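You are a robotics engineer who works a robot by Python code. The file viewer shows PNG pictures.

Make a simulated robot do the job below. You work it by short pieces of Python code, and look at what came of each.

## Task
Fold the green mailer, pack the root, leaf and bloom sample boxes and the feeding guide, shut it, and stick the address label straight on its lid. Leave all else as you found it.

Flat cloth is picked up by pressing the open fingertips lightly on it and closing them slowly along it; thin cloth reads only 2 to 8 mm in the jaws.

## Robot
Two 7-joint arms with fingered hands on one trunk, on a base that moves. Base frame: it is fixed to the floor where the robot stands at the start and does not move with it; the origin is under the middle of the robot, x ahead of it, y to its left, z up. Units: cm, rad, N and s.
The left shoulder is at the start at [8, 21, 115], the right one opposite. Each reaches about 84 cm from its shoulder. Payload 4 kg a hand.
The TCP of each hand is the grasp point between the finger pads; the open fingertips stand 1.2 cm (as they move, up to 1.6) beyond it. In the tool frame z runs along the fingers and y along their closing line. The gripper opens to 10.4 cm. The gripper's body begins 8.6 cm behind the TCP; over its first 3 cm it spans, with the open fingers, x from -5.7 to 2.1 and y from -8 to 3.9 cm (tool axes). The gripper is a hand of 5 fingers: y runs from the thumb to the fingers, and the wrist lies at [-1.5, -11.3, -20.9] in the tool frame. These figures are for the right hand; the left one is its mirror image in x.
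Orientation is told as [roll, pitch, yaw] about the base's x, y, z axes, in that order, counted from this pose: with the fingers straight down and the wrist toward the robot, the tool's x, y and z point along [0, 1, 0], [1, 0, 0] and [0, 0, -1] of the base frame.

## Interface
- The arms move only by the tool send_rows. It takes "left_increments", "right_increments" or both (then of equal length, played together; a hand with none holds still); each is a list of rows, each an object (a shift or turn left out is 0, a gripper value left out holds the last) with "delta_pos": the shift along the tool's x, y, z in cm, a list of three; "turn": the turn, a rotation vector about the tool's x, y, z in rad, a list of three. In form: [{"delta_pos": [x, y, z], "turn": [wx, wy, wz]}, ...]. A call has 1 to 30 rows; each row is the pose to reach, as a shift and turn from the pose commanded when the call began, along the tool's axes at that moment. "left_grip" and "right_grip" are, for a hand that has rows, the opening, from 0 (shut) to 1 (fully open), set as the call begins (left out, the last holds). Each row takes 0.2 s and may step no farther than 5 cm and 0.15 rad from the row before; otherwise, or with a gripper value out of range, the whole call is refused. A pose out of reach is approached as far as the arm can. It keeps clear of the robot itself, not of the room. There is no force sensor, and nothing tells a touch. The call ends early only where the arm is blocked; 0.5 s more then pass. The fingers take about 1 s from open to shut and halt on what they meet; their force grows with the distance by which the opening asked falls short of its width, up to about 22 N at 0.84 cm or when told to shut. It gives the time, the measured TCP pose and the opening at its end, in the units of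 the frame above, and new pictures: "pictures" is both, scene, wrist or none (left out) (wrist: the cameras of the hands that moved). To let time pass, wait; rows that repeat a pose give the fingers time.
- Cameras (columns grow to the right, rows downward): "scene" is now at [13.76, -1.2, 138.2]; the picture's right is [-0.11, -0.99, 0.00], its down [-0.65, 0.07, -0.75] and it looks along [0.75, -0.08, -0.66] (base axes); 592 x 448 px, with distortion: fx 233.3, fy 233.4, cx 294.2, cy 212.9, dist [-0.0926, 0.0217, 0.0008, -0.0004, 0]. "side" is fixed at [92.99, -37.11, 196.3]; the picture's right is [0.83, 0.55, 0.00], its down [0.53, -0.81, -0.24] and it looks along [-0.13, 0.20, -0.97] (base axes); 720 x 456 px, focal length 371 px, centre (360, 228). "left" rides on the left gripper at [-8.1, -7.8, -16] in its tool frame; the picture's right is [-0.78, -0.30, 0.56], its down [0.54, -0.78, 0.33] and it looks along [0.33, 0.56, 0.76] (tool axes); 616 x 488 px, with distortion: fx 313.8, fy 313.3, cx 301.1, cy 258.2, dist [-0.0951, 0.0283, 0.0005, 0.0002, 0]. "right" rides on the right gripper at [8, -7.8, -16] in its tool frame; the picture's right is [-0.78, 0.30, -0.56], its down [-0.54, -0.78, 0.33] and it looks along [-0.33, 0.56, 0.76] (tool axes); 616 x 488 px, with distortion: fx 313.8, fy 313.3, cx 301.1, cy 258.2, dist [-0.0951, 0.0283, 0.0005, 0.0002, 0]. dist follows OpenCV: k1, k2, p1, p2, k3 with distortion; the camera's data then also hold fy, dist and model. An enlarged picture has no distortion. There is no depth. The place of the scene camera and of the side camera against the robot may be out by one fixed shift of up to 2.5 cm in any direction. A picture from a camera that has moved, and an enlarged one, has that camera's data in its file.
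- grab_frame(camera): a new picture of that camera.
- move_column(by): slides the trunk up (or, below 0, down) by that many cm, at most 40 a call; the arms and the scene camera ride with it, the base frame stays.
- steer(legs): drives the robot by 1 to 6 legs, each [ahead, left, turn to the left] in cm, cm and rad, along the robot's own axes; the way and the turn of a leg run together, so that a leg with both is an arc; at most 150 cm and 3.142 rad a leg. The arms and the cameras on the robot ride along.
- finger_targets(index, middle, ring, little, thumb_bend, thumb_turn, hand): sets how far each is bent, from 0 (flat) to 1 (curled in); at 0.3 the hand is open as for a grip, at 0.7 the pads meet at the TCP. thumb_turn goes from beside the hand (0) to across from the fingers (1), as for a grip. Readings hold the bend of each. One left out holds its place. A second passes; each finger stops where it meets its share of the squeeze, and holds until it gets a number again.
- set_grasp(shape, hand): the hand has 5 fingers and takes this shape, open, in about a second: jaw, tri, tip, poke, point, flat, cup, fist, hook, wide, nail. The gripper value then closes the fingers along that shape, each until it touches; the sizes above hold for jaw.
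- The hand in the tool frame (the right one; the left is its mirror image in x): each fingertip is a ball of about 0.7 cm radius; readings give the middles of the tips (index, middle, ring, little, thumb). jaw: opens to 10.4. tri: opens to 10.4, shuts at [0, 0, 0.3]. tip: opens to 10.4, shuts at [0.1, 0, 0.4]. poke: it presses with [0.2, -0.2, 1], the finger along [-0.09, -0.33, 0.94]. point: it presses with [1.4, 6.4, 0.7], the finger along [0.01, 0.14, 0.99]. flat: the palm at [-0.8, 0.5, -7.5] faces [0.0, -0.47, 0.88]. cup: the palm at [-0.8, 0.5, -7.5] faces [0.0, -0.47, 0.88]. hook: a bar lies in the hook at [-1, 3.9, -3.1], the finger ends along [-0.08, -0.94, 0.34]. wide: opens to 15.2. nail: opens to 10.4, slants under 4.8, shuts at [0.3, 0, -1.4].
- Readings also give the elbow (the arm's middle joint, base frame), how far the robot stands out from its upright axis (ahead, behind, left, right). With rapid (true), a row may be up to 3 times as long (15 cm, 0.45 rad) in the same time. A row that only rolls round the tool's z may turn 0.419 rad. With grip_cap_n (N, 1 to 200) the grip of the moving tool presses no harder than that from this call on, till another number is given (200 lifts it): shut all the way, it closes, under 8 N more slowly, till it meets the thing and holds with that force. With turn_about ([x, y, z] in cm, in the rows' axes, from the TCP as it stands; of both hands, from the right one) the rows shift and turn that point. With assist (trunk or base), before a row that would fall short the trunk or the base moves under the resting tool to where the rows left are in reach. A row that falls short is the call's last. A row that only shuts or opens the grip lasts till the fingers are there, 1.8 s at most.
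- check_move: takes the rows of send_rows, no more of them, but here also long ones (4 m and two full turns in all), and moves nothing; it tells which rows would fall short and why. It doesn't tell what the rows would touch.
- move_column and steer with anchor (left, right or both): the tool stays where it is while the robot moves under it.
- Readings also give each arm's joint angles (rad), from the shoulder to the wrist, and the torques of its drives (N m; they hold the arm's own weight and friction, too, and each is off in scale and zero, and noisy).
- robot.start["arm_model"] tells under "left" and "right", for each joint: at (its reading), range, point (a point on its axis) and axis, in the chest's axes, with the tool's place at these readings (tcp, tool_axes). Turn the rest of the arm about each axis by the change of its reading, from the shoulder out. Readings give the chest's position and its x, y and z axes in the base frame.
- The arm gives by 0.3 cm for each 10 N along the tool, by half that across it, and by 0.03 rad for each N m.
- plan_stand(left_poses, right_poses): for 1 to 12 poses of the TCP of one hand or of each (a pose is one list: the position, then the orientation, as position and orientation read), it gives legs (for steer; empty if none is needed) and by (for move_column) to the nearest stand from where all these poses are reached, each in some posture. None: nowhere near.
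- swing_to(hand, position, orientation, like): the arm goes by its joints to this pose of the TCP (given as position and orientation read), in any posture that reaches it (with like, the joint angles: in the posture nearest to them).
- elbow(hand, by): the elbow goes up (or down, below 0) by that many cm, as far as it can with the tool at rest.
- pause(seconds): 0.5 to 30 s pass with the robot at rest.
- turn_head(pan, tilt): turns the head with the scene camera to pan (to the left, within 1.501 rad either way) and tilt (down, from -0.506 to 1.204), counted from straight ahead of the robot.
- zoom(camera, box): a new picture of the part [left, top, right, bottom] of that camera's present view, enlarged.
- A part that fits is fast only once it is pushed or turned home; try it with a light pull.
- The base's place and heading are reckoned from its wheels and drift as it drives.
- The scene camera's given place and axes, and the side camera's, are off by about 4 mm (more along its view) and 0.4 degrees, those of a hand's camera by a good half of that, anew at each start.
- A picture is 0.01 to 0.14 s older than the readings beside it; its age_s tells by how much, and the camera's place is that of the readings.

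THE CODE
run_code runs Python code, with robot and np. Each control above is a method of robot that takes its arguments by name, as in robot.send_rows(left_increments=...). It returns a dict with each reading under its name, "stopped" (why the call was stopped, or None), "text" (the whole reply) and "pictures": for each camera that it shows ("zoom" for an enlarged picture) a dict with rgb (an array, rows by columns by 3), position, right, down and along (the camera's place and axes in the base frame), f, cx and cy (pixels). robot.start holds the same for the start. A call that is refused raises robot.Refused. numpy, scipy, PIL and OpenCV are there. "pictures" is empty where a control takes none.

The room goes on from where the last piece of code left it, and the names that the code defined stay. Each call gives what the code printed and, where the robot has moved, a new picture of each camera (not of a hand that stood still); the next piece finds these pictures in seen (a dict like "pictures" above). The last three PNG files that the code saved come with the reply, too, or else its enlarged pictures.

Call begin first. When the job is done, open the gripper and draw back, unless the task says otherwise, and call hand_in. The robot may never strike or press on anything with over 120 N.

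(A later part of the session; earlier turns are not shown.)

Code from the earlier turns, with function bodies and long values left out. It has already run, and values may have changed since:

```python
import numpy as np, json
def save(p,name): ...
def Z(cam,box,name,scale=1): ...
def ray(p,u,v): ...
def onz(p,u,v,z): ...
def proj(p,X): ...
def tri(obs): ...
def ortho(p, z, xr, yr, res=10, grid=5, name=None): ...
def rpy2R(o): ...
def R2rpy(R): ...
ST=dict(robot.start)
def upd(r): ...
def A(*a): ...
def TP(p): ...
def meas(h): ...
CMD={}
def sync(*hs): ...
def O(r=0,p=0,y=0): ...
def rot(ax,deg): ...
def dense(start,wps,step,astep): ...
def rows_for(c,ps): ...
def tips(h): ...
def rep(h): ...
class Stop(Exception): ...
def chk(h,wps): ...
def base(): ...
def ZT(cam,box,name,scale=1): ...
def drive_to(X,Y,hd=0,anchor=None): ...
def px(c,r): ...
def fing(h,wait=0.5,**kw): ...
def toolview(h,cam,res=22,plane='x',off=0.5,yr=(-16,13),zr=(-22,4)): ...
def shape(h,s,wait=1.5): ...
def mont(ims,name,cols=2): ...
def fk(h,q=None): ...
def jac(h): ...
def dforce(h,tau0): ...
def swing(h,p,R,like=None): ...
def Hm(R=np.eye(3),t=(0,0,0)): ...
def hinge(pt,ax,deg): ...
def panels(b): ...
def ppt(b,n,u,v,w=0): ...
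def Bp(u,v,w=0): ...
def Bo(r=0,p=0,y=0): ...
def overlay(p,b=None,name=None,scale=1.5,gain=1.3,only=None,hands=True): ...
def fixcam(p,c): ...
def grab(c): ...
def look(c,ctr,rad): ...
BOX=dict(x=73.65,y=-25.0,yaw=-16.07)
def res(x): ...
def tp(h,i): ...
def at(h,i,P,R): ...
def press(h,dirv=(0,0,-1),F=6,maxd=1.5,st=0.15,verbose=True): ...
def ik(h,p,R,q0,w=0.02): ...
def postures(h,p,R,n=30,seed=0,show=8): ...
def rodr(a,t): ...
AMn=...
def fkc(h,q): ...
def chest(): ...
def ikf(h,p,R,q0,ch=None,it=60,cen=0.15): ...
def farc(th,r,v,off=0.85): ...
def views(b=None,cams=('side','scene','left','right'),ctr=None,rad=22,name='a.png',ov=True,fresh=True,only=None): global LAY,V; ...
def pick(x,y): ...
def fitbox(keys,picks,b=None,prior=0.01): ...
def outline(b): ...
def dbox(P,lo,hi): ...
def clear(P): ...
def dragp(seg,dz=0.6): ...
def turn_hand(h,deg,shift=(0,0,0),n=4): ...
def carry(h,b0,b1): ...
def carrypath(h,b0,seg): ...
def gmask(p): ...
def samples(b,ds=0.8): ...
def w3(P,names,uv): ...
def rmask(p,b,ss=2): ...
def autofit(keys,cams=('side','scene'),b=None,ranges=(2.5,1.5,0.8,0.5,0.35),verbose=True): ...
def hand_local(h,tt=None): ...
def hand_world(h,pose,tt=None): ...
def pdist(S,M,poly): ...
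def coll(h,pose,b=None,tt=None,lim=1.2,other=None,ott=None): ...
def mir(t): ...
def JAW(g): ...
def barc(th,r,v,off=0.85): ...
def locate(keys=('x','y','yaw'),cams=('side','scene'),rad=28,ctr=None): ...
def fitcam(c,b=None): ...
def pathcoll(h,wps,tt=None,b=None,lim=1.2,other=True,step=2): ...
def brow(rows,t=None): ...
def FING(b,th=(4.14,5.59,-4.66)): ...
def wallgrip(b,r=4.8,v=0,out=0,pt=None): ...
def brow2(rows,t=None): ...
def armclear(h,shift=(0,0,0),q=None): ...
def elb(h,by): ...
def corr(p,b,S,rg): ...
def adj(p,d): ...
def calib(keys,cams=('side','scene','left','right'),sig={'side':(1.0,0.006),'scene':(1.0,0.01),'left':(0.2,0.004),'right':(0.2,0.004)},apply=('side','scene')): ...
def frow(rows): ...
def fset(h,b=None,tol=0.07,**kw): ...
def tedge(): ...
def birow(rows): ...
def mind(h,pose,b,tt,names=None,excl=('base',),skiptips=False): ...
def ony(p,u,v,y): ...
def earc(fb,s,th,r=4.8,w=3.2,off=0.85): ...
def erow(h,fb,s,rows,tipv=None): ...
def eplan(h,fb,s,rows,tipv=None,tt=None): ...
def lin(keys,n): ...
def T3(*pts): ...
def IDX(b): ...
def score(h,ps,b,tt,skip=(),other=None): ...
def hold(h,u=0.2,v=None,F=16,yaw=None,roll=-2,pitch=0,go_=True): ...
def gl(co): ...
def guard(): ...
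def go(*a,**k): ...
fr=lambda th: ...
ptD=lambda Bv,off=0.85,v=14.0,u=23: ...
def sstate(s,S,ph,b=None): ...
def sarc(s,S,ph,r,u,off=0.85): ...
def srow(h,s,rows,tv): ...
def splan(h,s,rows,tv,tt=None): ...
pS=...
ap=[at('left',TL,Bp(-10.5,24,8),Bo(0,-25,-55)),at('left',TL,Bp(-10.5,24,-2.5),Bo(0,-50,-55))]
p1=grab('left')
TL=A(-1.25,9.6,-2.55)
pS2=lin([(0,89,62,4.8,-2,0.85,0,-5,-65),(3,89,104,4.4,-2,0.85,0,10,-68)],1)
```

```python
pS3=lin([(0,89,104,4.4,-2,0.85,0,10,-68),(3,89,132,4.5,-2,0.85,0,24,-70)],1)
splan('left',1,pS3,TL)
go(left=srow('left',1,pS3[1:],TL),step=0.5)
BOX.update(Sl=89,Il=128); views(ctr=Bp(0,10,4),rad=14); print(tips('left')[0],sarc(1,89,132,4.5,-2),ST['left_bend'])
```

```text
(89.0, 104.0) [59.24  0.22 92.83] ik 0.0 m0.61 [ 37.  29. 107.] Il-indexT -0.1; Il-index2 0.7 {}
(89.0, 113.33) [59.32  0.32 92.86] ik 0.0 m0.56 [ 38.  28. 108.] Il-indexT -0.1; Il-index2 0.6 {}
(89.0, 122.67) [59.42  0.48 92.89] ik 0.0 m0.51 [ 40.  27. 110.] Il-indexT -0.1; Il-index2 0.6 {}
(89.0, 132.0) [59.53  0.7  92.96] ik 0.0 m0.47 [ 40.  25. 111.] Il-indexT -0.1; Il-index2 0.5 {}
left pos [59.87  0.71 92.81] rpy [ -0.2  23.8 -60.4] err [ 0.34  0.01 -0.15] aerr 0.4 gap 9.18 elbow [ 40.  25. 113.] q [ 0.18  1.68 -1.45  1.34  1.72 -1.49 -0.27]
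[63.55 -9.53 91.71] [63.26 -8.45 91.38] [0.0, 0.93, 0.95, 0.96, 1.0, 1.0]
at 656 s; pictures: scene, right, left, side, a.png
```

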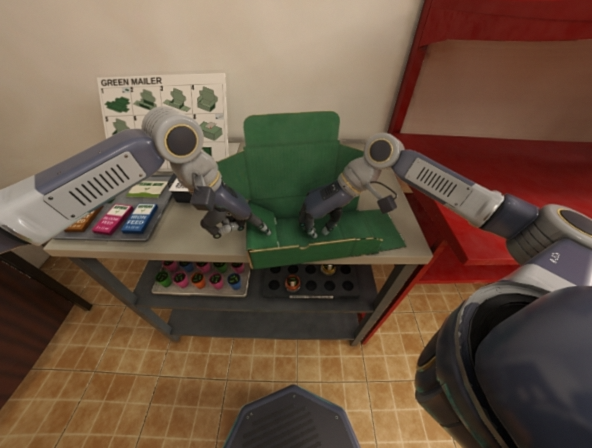

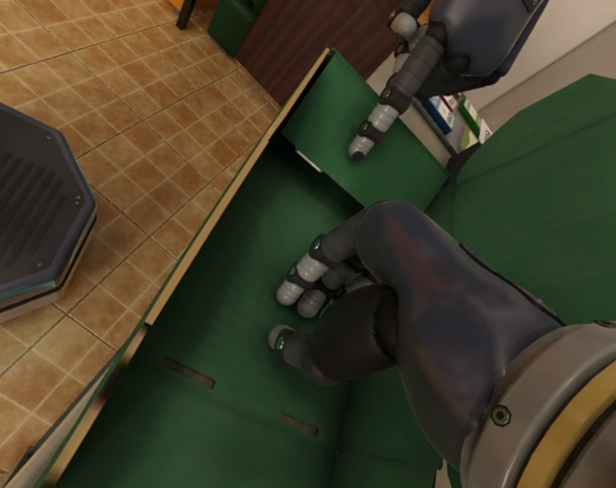

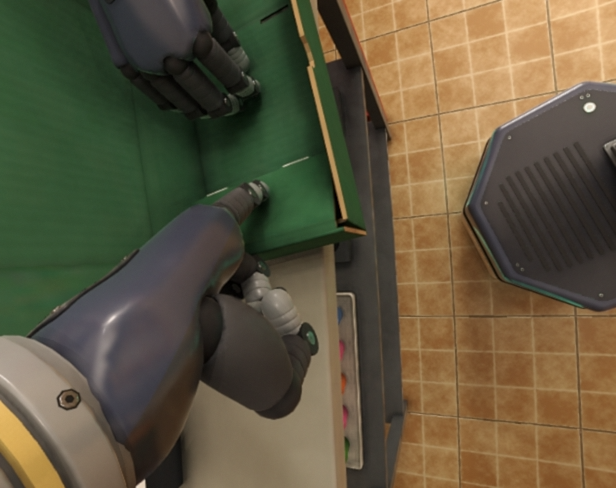

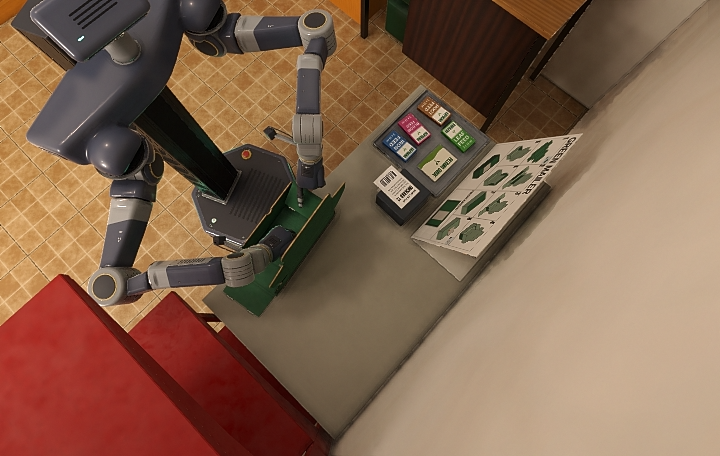

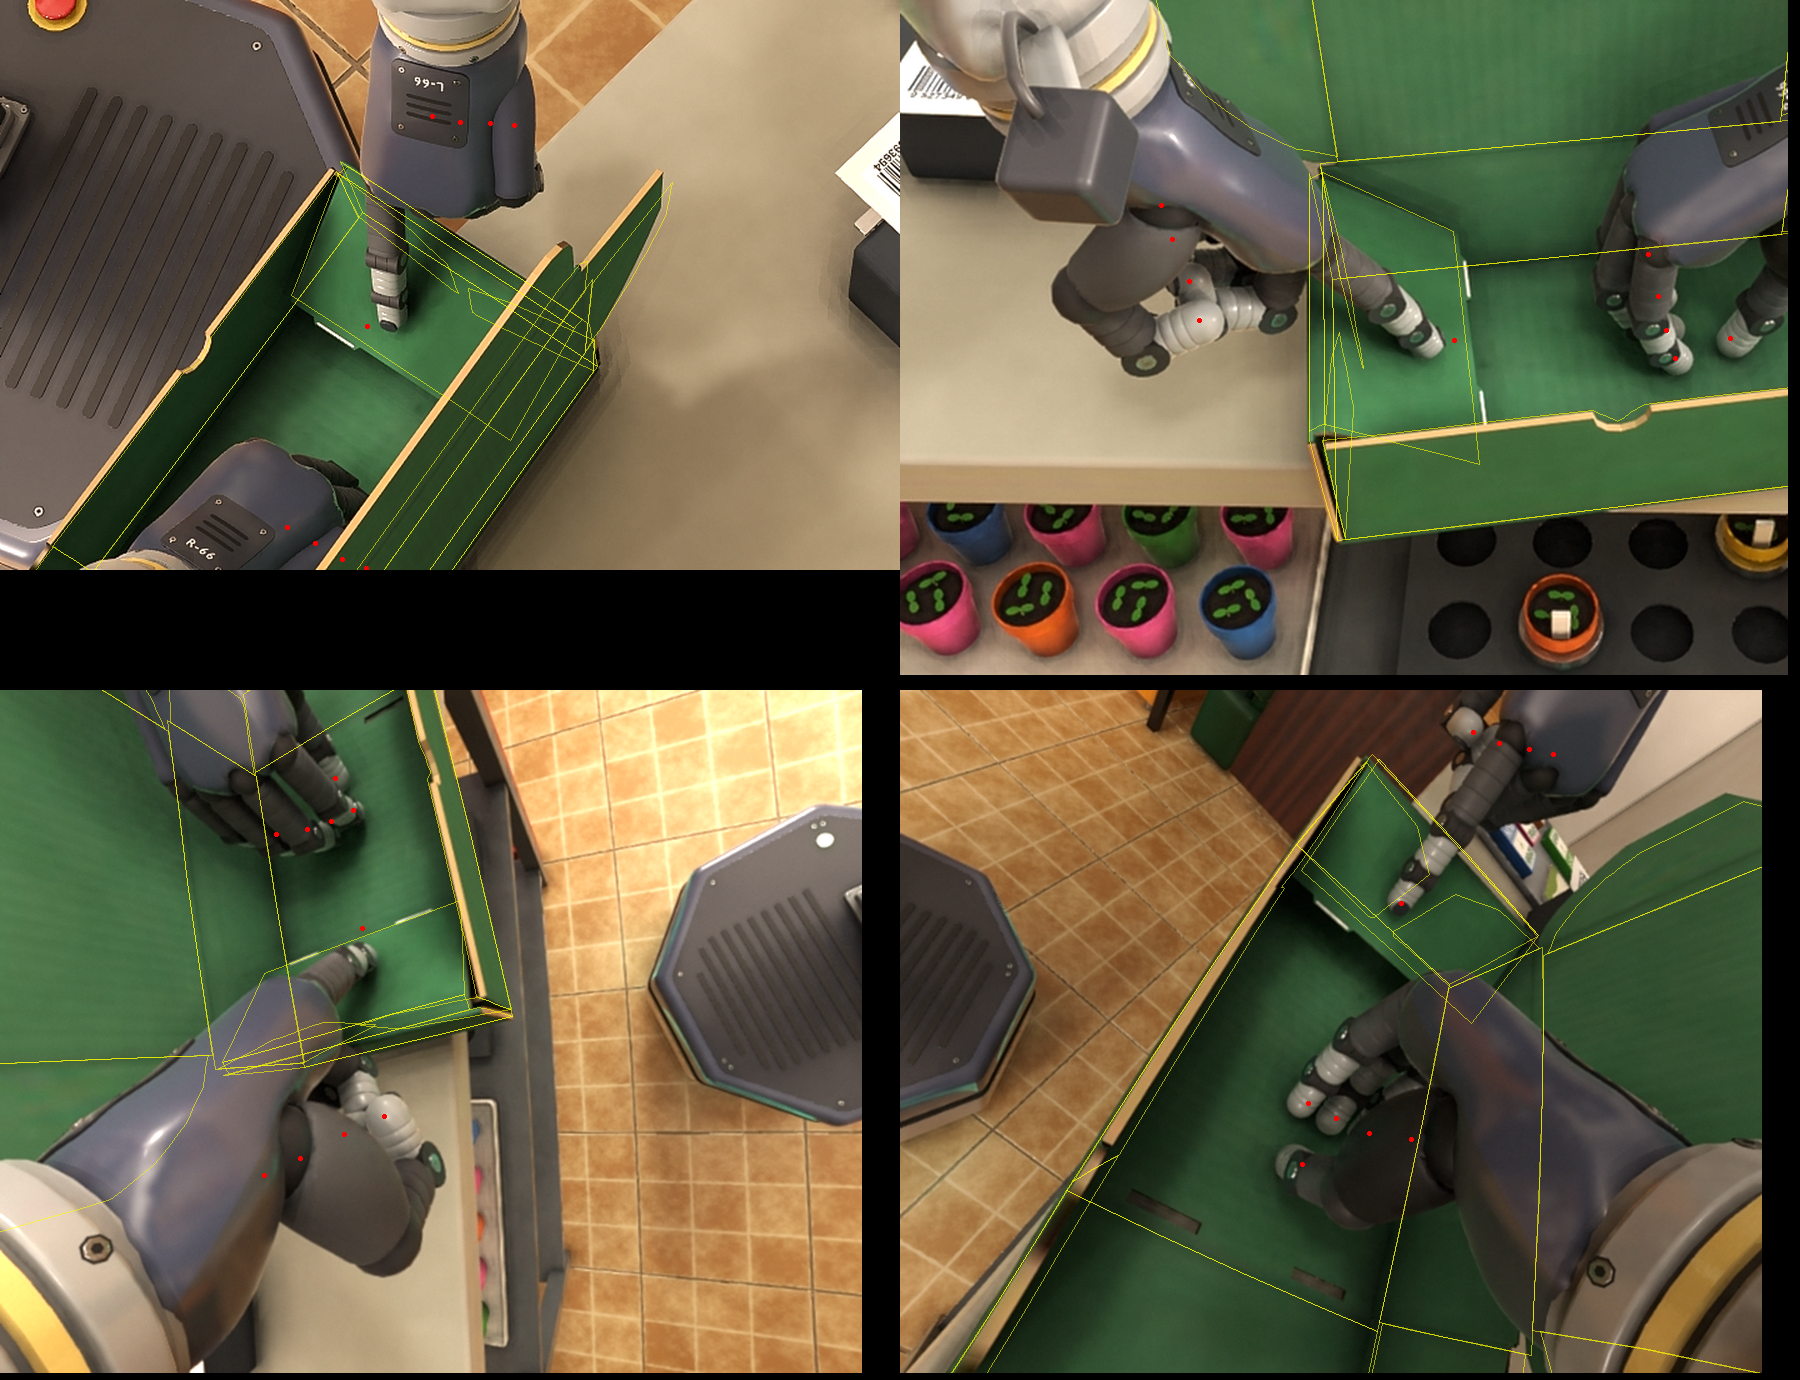

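```python
print(AMn['left']['rg'])
def jawpose(h,s,S,ph,r,pt,g,u=-1.8,yw=90,off=0.85,rl=0):
    tt=JAW(g) if h=='right' else mir(JAW(g)); R=Bo(rl,pt,-s*yw)
    ps=at(h,(tt[0]+tt[1])/2,sarc(s,S,ph,r,u,off),R); return ps,tt
def tobox(P):
    M=panels(BOX)['base'][0]; return (np.array(P)-M[:3,3])@M[:3,:3]
def jplan(h,s,rows,yw=90,u=-1.0):
    o='right' if h=='left' else 'left'; q=np.array(ST[h+'_joint angles'])
    for S,ph,r,pt,g in rows:
        ps,tt=jawpose(h,s,S,ph,r,pt,g,u,yw); q,e,m,el=ikf(h,ps[0],ps[1],q); b=sstate(s,S,ph)
        print((S,ph,r,pt,g),'tip',tobox(ps[0]+ps[1]@tt[0]).round(1),'th',tobox(ps[0]+ps[1]@tt[4]).round(1),'ik %.1f m%.2f'%(e,m),el.round(0),coll(h,ps,b,tt,other=CMD[o],lim=0.6),armclear(h,q=q))
pJ=[(55,60,4.8,-50,0.66),(70,65,4.8,-48,0.66),(89,70,4.8,-40,0.66),(89,90,4.8,-28,0.58),(89,110,4.8,-15,0.52),(89,130,4.8,-4,0.42),(89,150,4.8,5,0.28),(89,170,4.4,5,0.14)]
jplan('left',1,pJ)
```

```text
[[-1.87  1.87]
 [-1.15  2.16]
 [-2.57  2.57]
 [ 0.03  2.57]
 [-2.86  2.86]
 [-2.01  2.01]
 [-3.    3.  ]]
(55, 60, 4.8, -50, 0.66) tip [-1.8 14.3 11.2] th [-1.2 19.7  5. ] ik 0.0 m0.53 [31. 25. 90.] Il-middleT 0.0; Il-middle2 0.3 {}
(70, 65, 4.8, -48, 0.66) tip [-1.8 10.9 11.4] th [-1.2 16.5  5.3] ik 0.0 m0.59 [32. 24. 90.] Il-middleT 0.0; Il-middle2 0.5 {}
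(89, 70, 4.8, -40, 0.66) tip [-1.9  7.  10.2] th [-1.3 13.4  5. ] ik 0.0 m0.68 [34. 24. 92.] Il-middleT 0.0 {}
(89, 90, 4.8, -28, 0.58) tip [-1.9  6.3  8.5] th [-1.3 12.9  5.1] ik 0.0 m0.70 [36. 25. 95.] Sl-thumbT 0.6; Il-middleT 0.0 {}
(89, 110, 4.8, -15, 0.52) tip [-1.8  6.2  6.8] th [-1.3 12.8  5.1] ik 0.0 m0.69 [38. 25. 99.] Sl-thumbT 0.4; Il-middleT 0.0 {}
(89, 130, 4.8, -4, 0.42) tip [-1.9  6.7  5.1] th [-1.3 12.4  4.8] ik 0.0 m0.65 [ 40.  24. 102.] Sl-thumbT 0.1; Sl-thumb2 0.5; Il-middleT 0.0 {}
(89, 150, 4.8, 5, 0.28) tip [-1.8  7.7  3.6] th [-1.3 12.   4.1] ik 0.0 m0.61 [ 42.  23. 105.] EFl-thumbT 0.5; Sl-thumbT -0.4; Sl-thumb2 -0.0; Jl-thumb2 0.5; Il-middleT 0.0 {}
(89, 170, 4.4, 5, 0.14) tip [-1.8  9.2  3. ] th [-1.3 12.   3.4] ik 0.0 m0.61 [ 41.  24. 104.] EFl-thumbT 0.6; EBl-ringT 0.2; Sl-thumbT -0.3; Sl-thumb2 0.0; Il-middleT 0.0 {}
at 656 s; pictures: none, as the robot has not moved
```

```python
pR=lin([(0,89,132,4.5,-2,0.85,0,24,-70),(2,89,104,4.4,-2,0.85,0,10,-68),(4,85,80,4.5,-2,0.85,0,0,-68),(6,68,66,4.5,-2,0.85,0,-10,-68),(8,48,52,4.5,-2,1.2,0,-18,-68)],1)
go(left=srow('left',1,pR[1:],TL),step=0.8)
go(left=at('left',TL,Bp(-3,23,14),Bo(0,-25,-75)),step=1.5)
BOX.update(Sl=55,Il=62); views(ctr=Bp(0,12,5),rad=16); autofit(['x','y','yaw','Sl','Il'],cams=('side','scene','left','right')); views(fresh=False)
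```

```text
left pos [58.64  9.1  91.34] rpy [  0.2 -18.2 -58.3] err [ 0.26  0.1  -0.16] aerr 0.5 gap 8.6 elbow [24. 34. 98.] q [ 0.83  1.18 -1.25  1.63  1.83 -1.16 -0.77]
left pos [57.85 14.68 93.85] rpy [  0.2 -25.3 -65.7] err [ 0.2   0.03 -0.08] aerr 0.4 gap 8.6 elbow [23. 34. 97.] q [ 0.87  1.17 -1.13  1.43  2.05 -1.38 -1.07]
{'x': 66.24, 'y': -14.46, 'yaw': 9.17, 'Sl': 70.49, 'Il': 78.07} n [134, 124, 178, 52] med 0.07
at 662 s; pictures: scene, left, side, a.png
```

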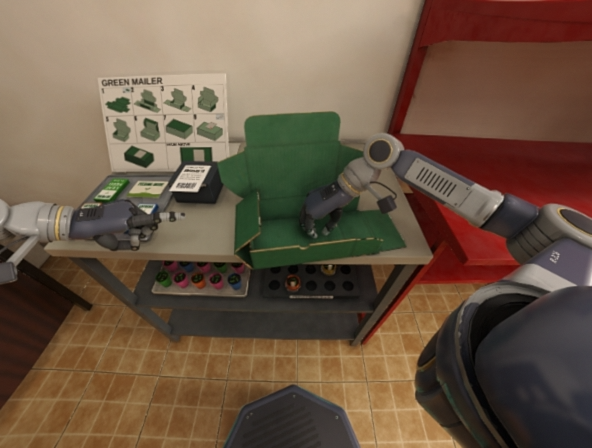

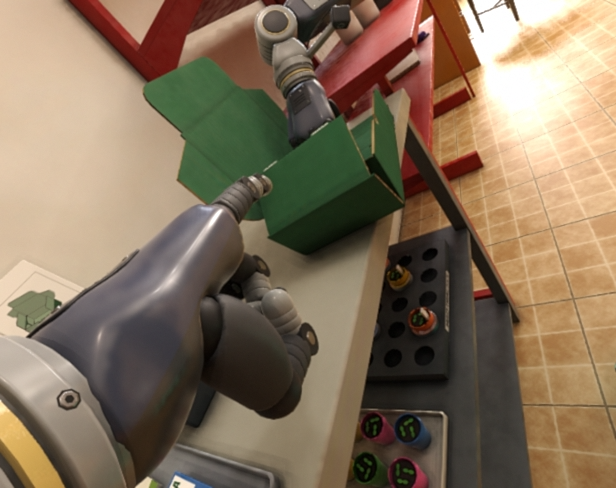

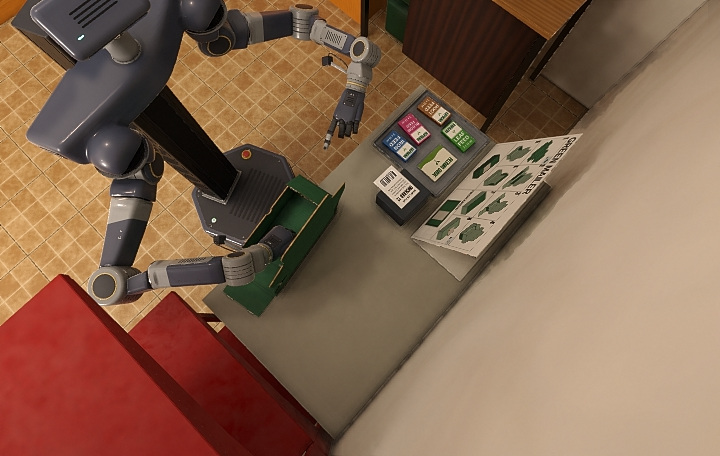

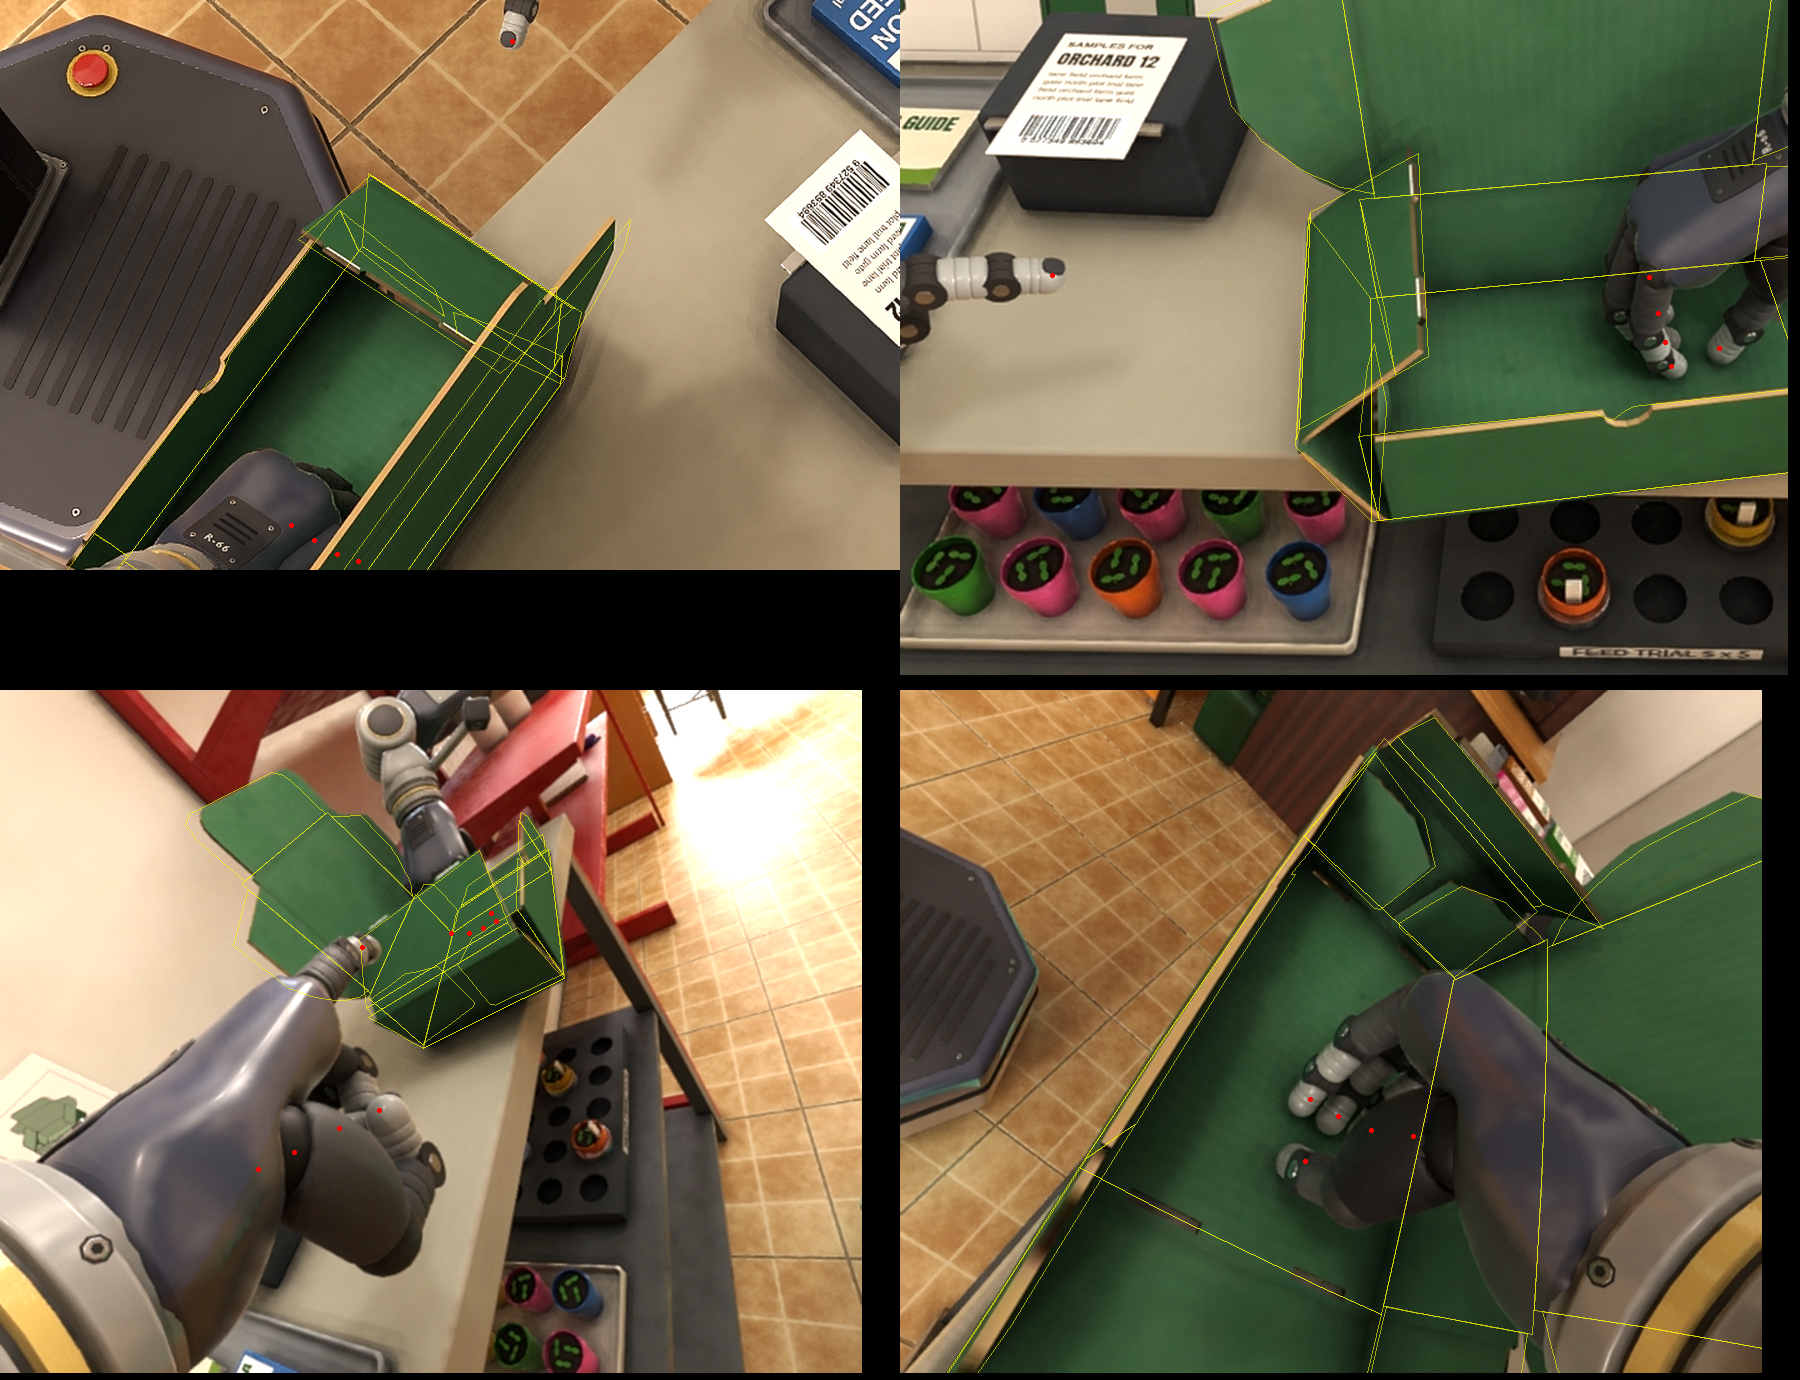

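```python
BOX.update(x=66.37,y=-15.02,yaw=9.39,B=88,Sl=66,Il=80)
autofit(['B','L','Sl','Il','F'],cams=('side','scene','left','right'))
go(left=at('left',TL,Bp(-3,25,16),Bo(0,-35,-88)),step=1.5)
shape('left','jaw'); go(left=CMD['left'],lg=0.62); print(ST['left_fingertips'],JAW(0.62))
def jsolve(S,ph,r,wt,vt=12.35):
    P=tobox(sarc(1,S,ph,r,0)); d=A(vt-P[1],P[2]-wt); L=np.linalg.norm(d)
    return (S,ph,r,round(-float(np.degrees(np.arctan2(d[1],d[0]))),1),round(float((L/2-0.7)/5.2),3))
pJ=[(60,74,4.8,-45,0.62),(75,80,4.8,-40,0.62),(89,85,4.8,-30,0.62)]+[jsolve(89.5,ph,r,wt) for ph,r,wt in[(100,4.8,4.7),(115,4.8,4.6),(130,4.8,4.4),(143,4.8,4.1),(155,4.7,3.8),(165,4.6,3.5),(174,4.4,3.3)]]
jplan('left',1,pJ)
views(ctr=Bp(0,12,5),rad=16)
```

```text
{'B': 95.15, 'L': -14.31, 'Sl': 65.12, 'Il': 81.66, 'F': 90.1} n [136, 129, 186, 62] med 0.06
left pos [59.51 15.67 94.71] rpy [  0.2 -35.2 -78.7] err [ 0.22 -0.01  0.01] aerr 0.2 gap 8.6 elbow [28. 33. 98.] q [ 0.68  1.19 -1.03  1.05  2.22 -1.65 -1.36]
left pos [59.5  15.66 94.71] rpy [ -0.1 -35.2 -78.7] err [ 0.21 -0.02  0.01] aerr 0.2 gap 6.4 elbow [28. 33. 98.] q [ 0.68  1.19 -1.03  1.05  2.22 -1.64 -1.36]
[[-0.57, 3.92, 0.39], [1.09, 3.9, 0.39], [2.59, 3.98, -0.05], [4.31, 4.21, -1.26], [-0.01, -3.98, 0.36]] [[ 0.6   3.92  0.37]
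 [-1.1   3.92  0.4 ]
 [-2.75  4.02  0.  ]
 [-4.25  3.88 -1.63]
 [ 0.   -3.92  0.27]]
(60, 74, 4.8, -45, 0.62) tip [-1.9 12.2 10.9] th [-1.3 17.8  5.4] ik 0.0 m0.59 [32. 25. 91.] Il-middleT 0.0; Il-middle2 0.5 {}
(75, 80, 4.8, -40, 0.62) tip [-1.8  9.  10.3] th [-1.2 15.1  5.3] ik 0.0 m0.65 [34. 25. 92.] Il-middleT 0.0; Il-middle2 0.6 {}
(89, 85, 4.8, -30, 0.62) tip [-1.9  6.4  9. ] th [-1.3 13.3  5.1] ik 0.0 m0.70 [36. 25. 95.] Il-middleT 0.0 {}
(89.5, 100, 4.8, -24.9, 0.527) tip [-1.9  6.1  7.6] th [-1.3 12.4  4.8] ik 0.0 m0.71 [37. 25. 96.] Sl-thumbT 0.1; Il-middleT 0.0 {}
(89.5, 115, 4.8, -15.2, 0.478) tip [-1.9  6.2  6.3] th [-1.3 12.4  4.7] ik 0.0 m0.70 [38. 25. 99.] Sl-thumbT 0.1; Sl-thumb2 0.6; Il-middleT 0.0 {}
(89.5, 130, 4.8, -6.0, 0.418) tip [-1.9  6.6  5. ] th [-1.3 12.4  4.5] ik 0.0 m0.67 [ 40.  25. 102.] Sl-thumbT 0.1; Sl-thumb2 0.5; Il-middleT 0.0 {}
(89.5, 143, 4.8, 0.7, 0.355) tip [-1.9  7.3  4.1] th [-1.3 12.3  4.2] ik 0.0 m0.63 [ 41.  24. 104.] Sl-thumbT 0.0; Sl-thumb2 0.4; Il-middleT 0.0 {}
(89.5, 155, 4.7, 5.6, 0.282) tip [-1.9  8.   3.4] th [-1.3 12.3  3.9] ik 0.0 m0.61 [ 41.  23. 105.] Sl-thumbT 0.0; Sl-thumb2 0.4; Il-middleT 0.0 {}
(89.5, 165, 4.6, 8.1, 0.213) tip [-1.8  8.8  3. ] th [-1.2 12.3  3.6] ik 0.0 m0.59 [ 42.  23. 105.] EBl-middleT 0.6; Sl-thumbT 0.0; Sl-thumb2 0.3; Il-middleT 0.0 {}
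(89.5, 174, 4.4, 8.6, 0.145) tip [-1.9  9.5  2.9] th [-1.3 12.3  3.4] ik 0.0 m0.59 [ 42.  23. 105.] EFl-middleT 0.4; EBl-middleT -0.0; EBl-middle2 0.5; Sl-thumbT 0.0; Sl-thumb2 0.3; Il-middleT 0.0 {}
at 668 s; pictures: scene, left, side, a.png
```

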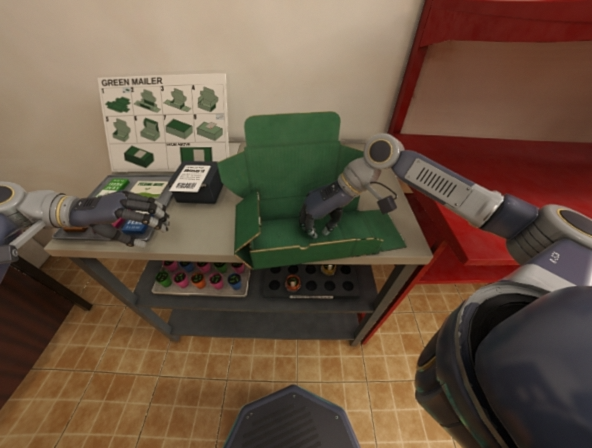

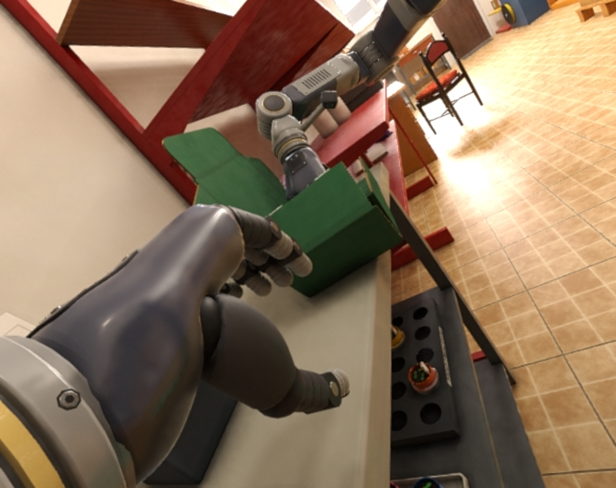

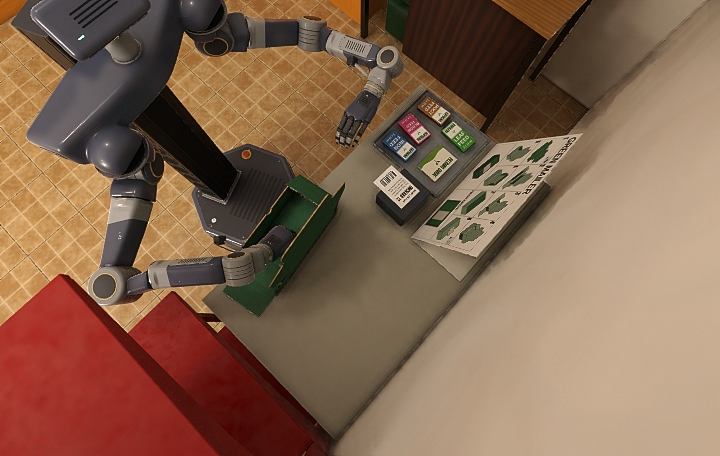

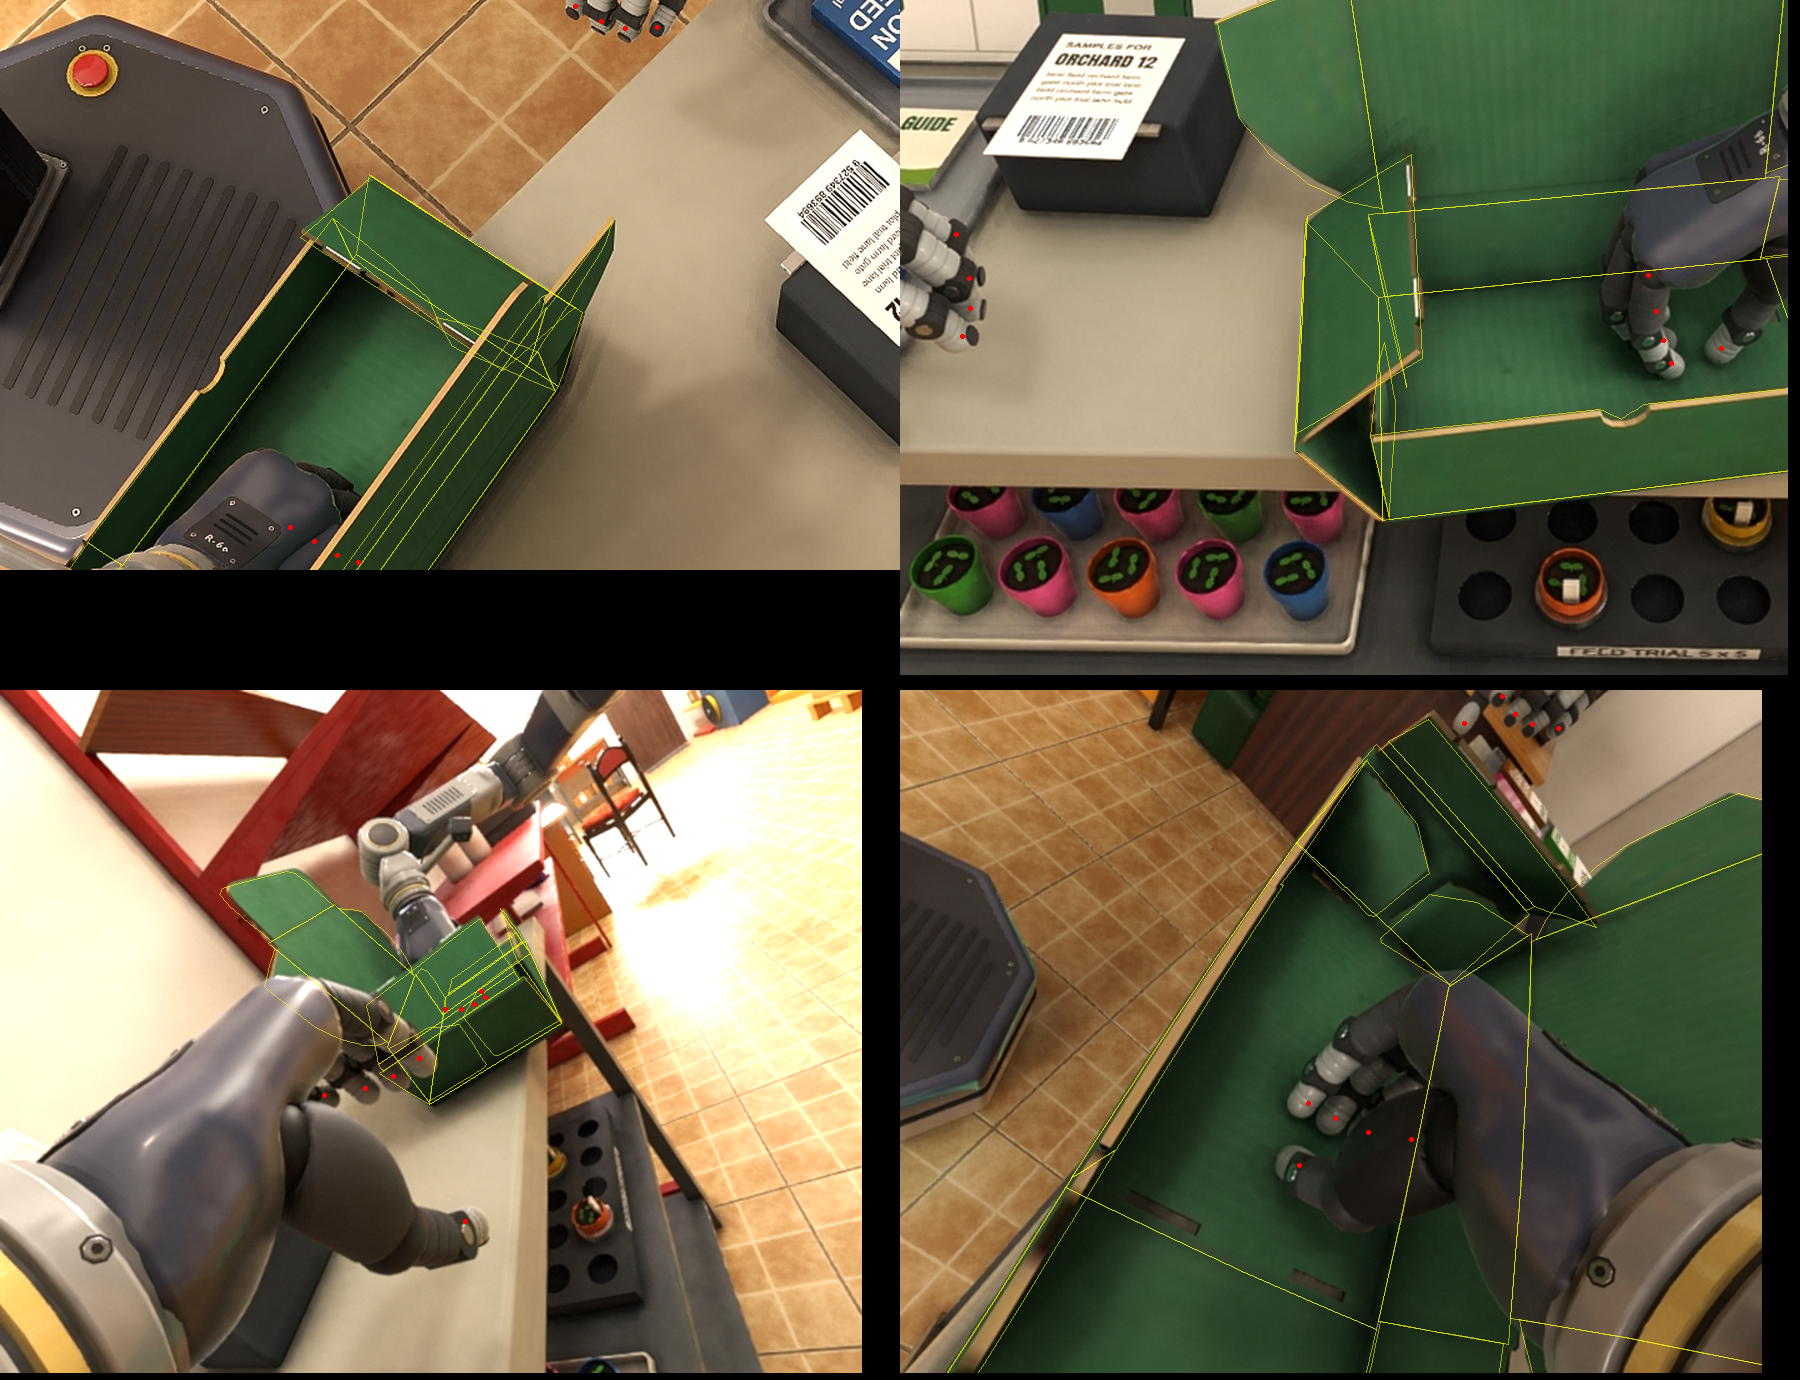

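```python
BOX.update(B=87,L=-1)
def jgo(h,s,rows,u=-1.0,yw=90,step=0.5):
    for S,ph,r,pt,g in rows:
        ps,tt=jawpose(h,s,S,ph,r,pt,g,u,yw); kw={('lg' if h=='left' else 'rg'):float(g)} if abs(g-GR.get(h,-1))>1e-3 else {}
        go(**{h:ps},step=step,astep=0.06,quiet=True,**kw); GR[h]=g
        print((S,ph),'gap',ST[h+'_finger_gap'],'want %.1f'%(g*10.4),'tips',tobox(tips(h))[[0,1,4]].round(1).tolist())
GR={'left':0.62}
ps,tt=jawpose('left',1,60,74,4.8,-45,0.62,-1.0,90,off=2.5)
pathcoll('left',[ps]); go(left=ps,step=1.5)
jgo('left',1,pJ[:6])
BOX.update(Sl=89.5,Il=130); views(ctr=Bp(0,10,4),rad=14)
```

```text
left pos [62.68  1.02 95.72] rpy [  0.3 -45.2 -80.6] err [ 0.22  0.04 -0.11] aerr 0.4 gap 6.4 elbow [32. 28. 94.] q [ 0.47  1.06 -1.03  1.2   2.24 -1.34 -1.29]
(60, 74) gap 6.4 want 6.4 tips [[-1.5, 12.1, 10.7], [0.1, 12.2, 10.7], [-1.0, 17.7, 5.1]]
(75, 80) gap 6.39 want 6.4 tips [[-1.5, 9.0, 10.3], [0.1, 9.0, 10.3], [-1.0, 15.1, 5.2]]
(89, 85) gap 6.39 want 6.4 tips [[-1.6, 6.5, 9.0], [0.1, 6.6, 9.0], [-1.0, 13.4, 5.1]]
(89.5, 100) gap 5.7 want 5.5 tips [[-1.7, 5.9, 7.7], [0.0, 6.1, 7.6], [-1.1, 12.6, 4.6]]
(89.5, 115) gap 4.32 want 5.0 tips [[-1.6, 6.7, 6.1], [0.1, 6.7, 6.3], [-0.9, 12.2, 4.8]]
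(89.5, 130) gap 4.39 want 4.3 tips [[-1.5, 6.7, 5.2], [0.2, 6.8, 5.0], [-0.9, 12.6, 4.5]]
at 679 s; pictures: scene, left, side, a.png
```

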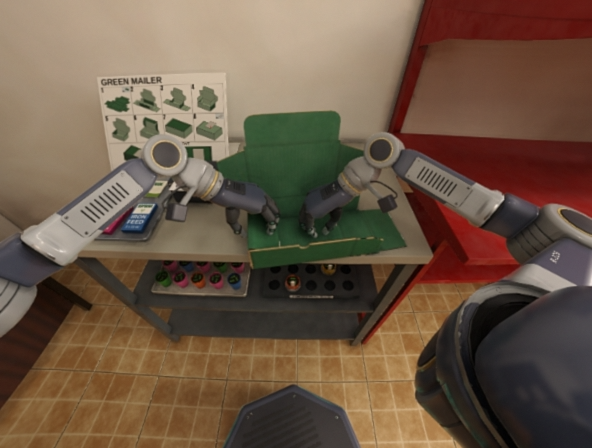

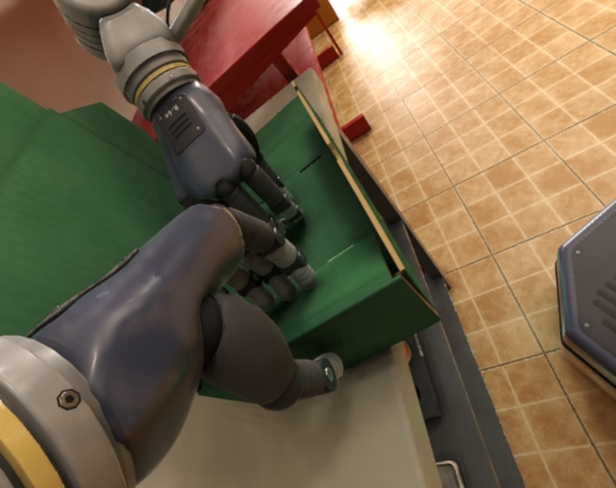

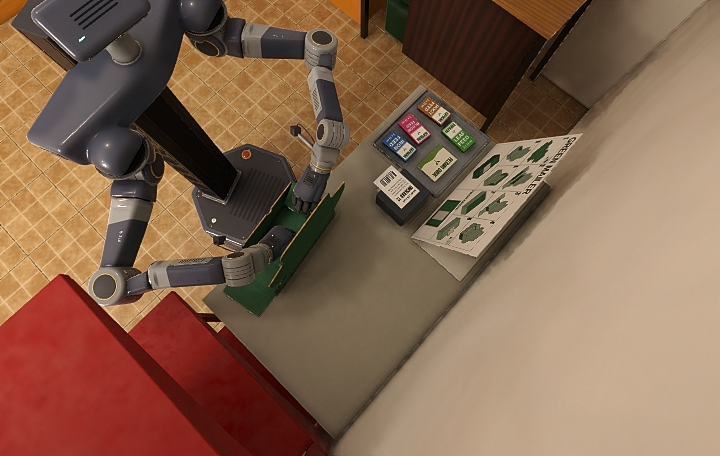

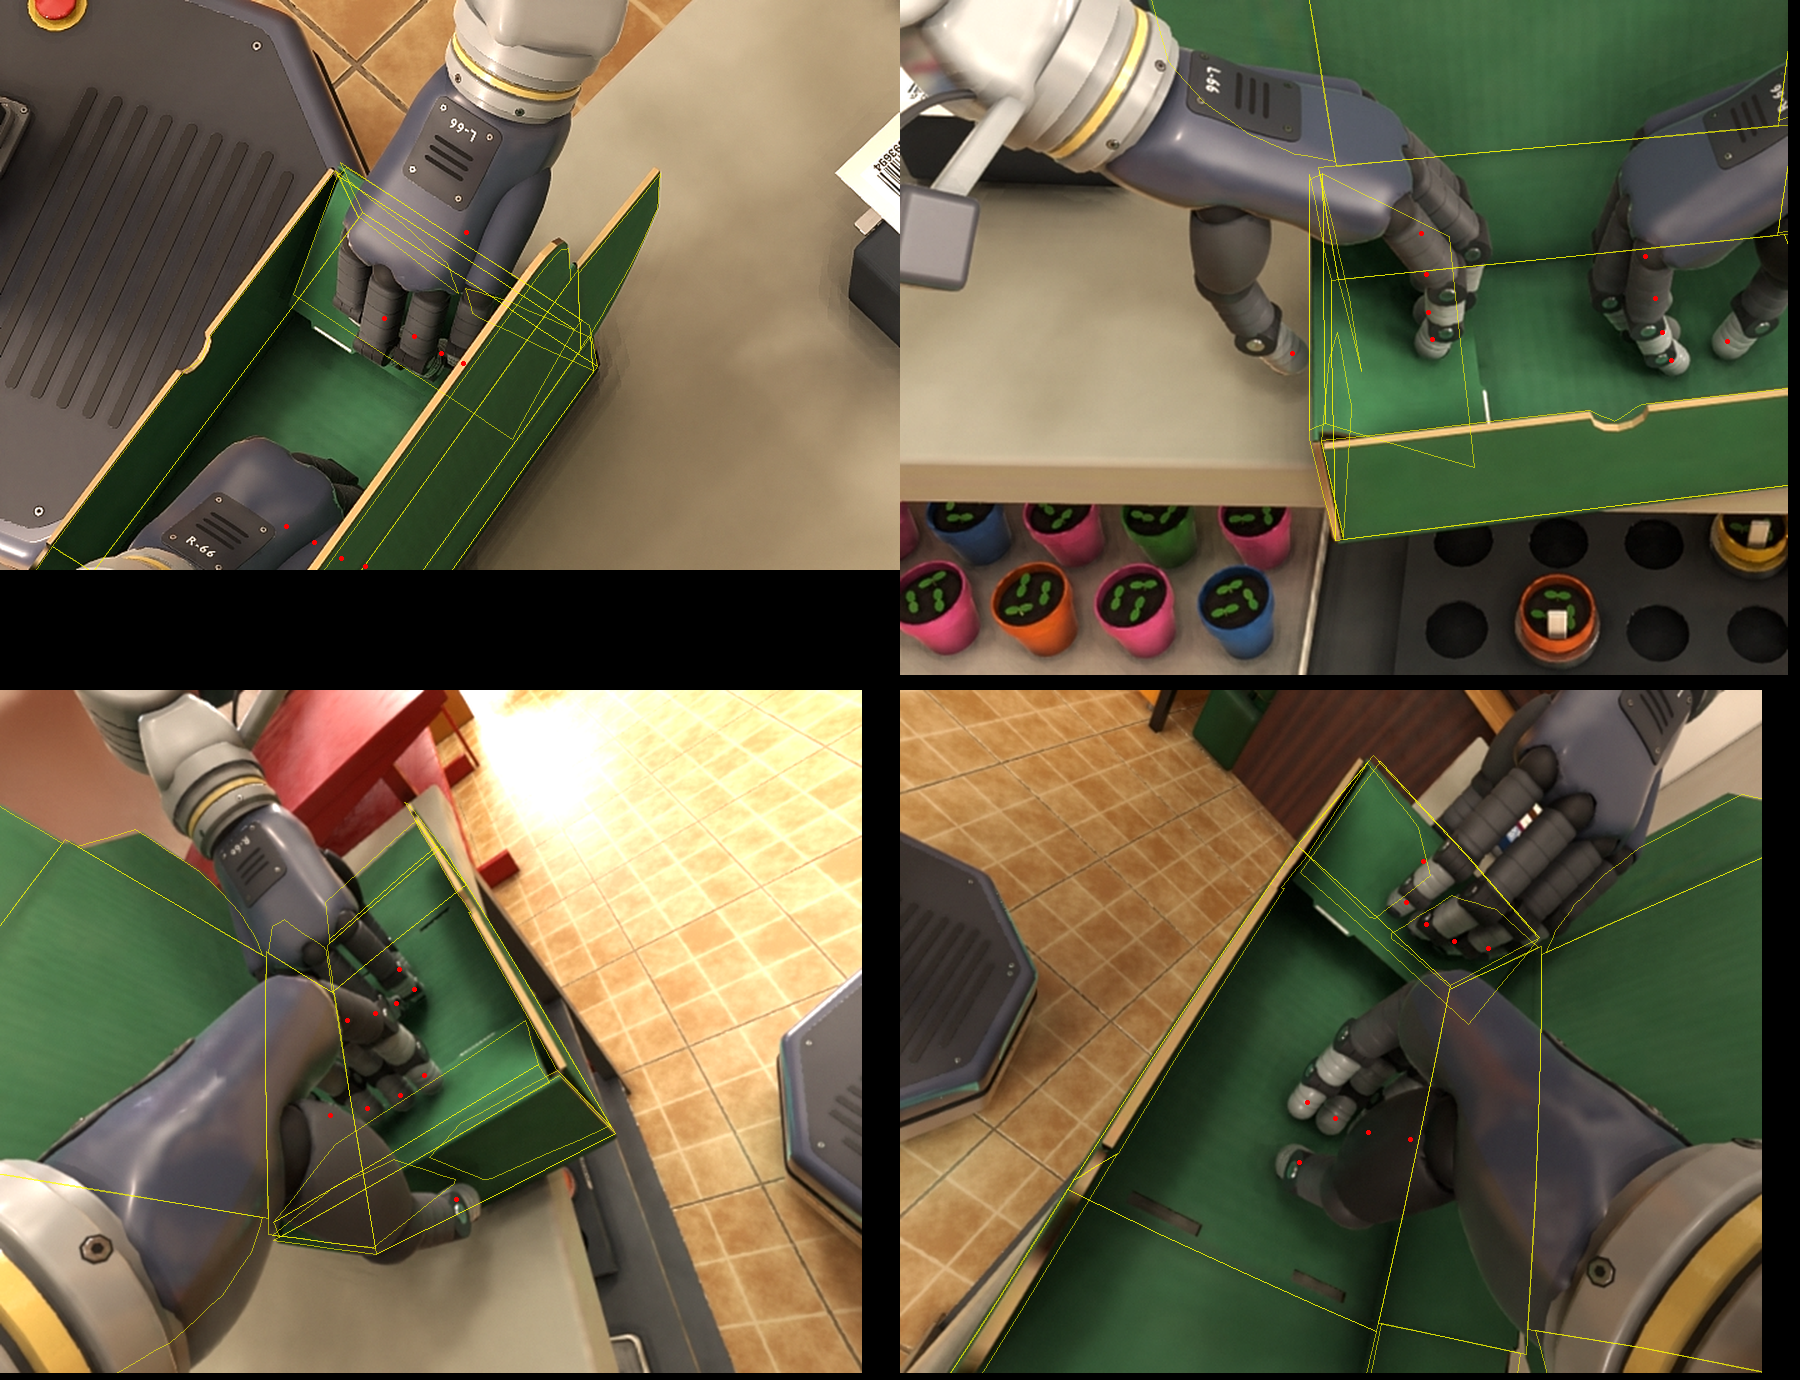

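```python
jgo('left',1,pJ[6:])
BOX.update(Sl=89.5,Il=174); views(ctr=Bp(0,10,4),rad=12)
```

```text
(89.5, 143) gap 3.82 want 3.7 tips [[-1.6, 7.3, 4.1], [0.0, 7.2, 4.1], [-1.1, 12.1, 4.2]]
(89.5, 155) gap 3.07 want 2.9 tips [[-1.7, 8.2, 3.5], [0.0, 8.1, 3.5], [-1.1, 12.0, 4.0]]
(89.5, 165) gap 2.59 want 2.2 tips [[-1.6, 8.7, 3.3], [0.0, 8.6, 3.3], [-1.2, 12.0, 4.0]]
(89.5, 174) gap 2.18 want 1.5 tips [[-1.5, 8.9, 3.3], [0.2, 8.8, 3.4], [-1.1, 12.1, 3.9]]
at 682 s; pictures: scene, left, side, a.png
```

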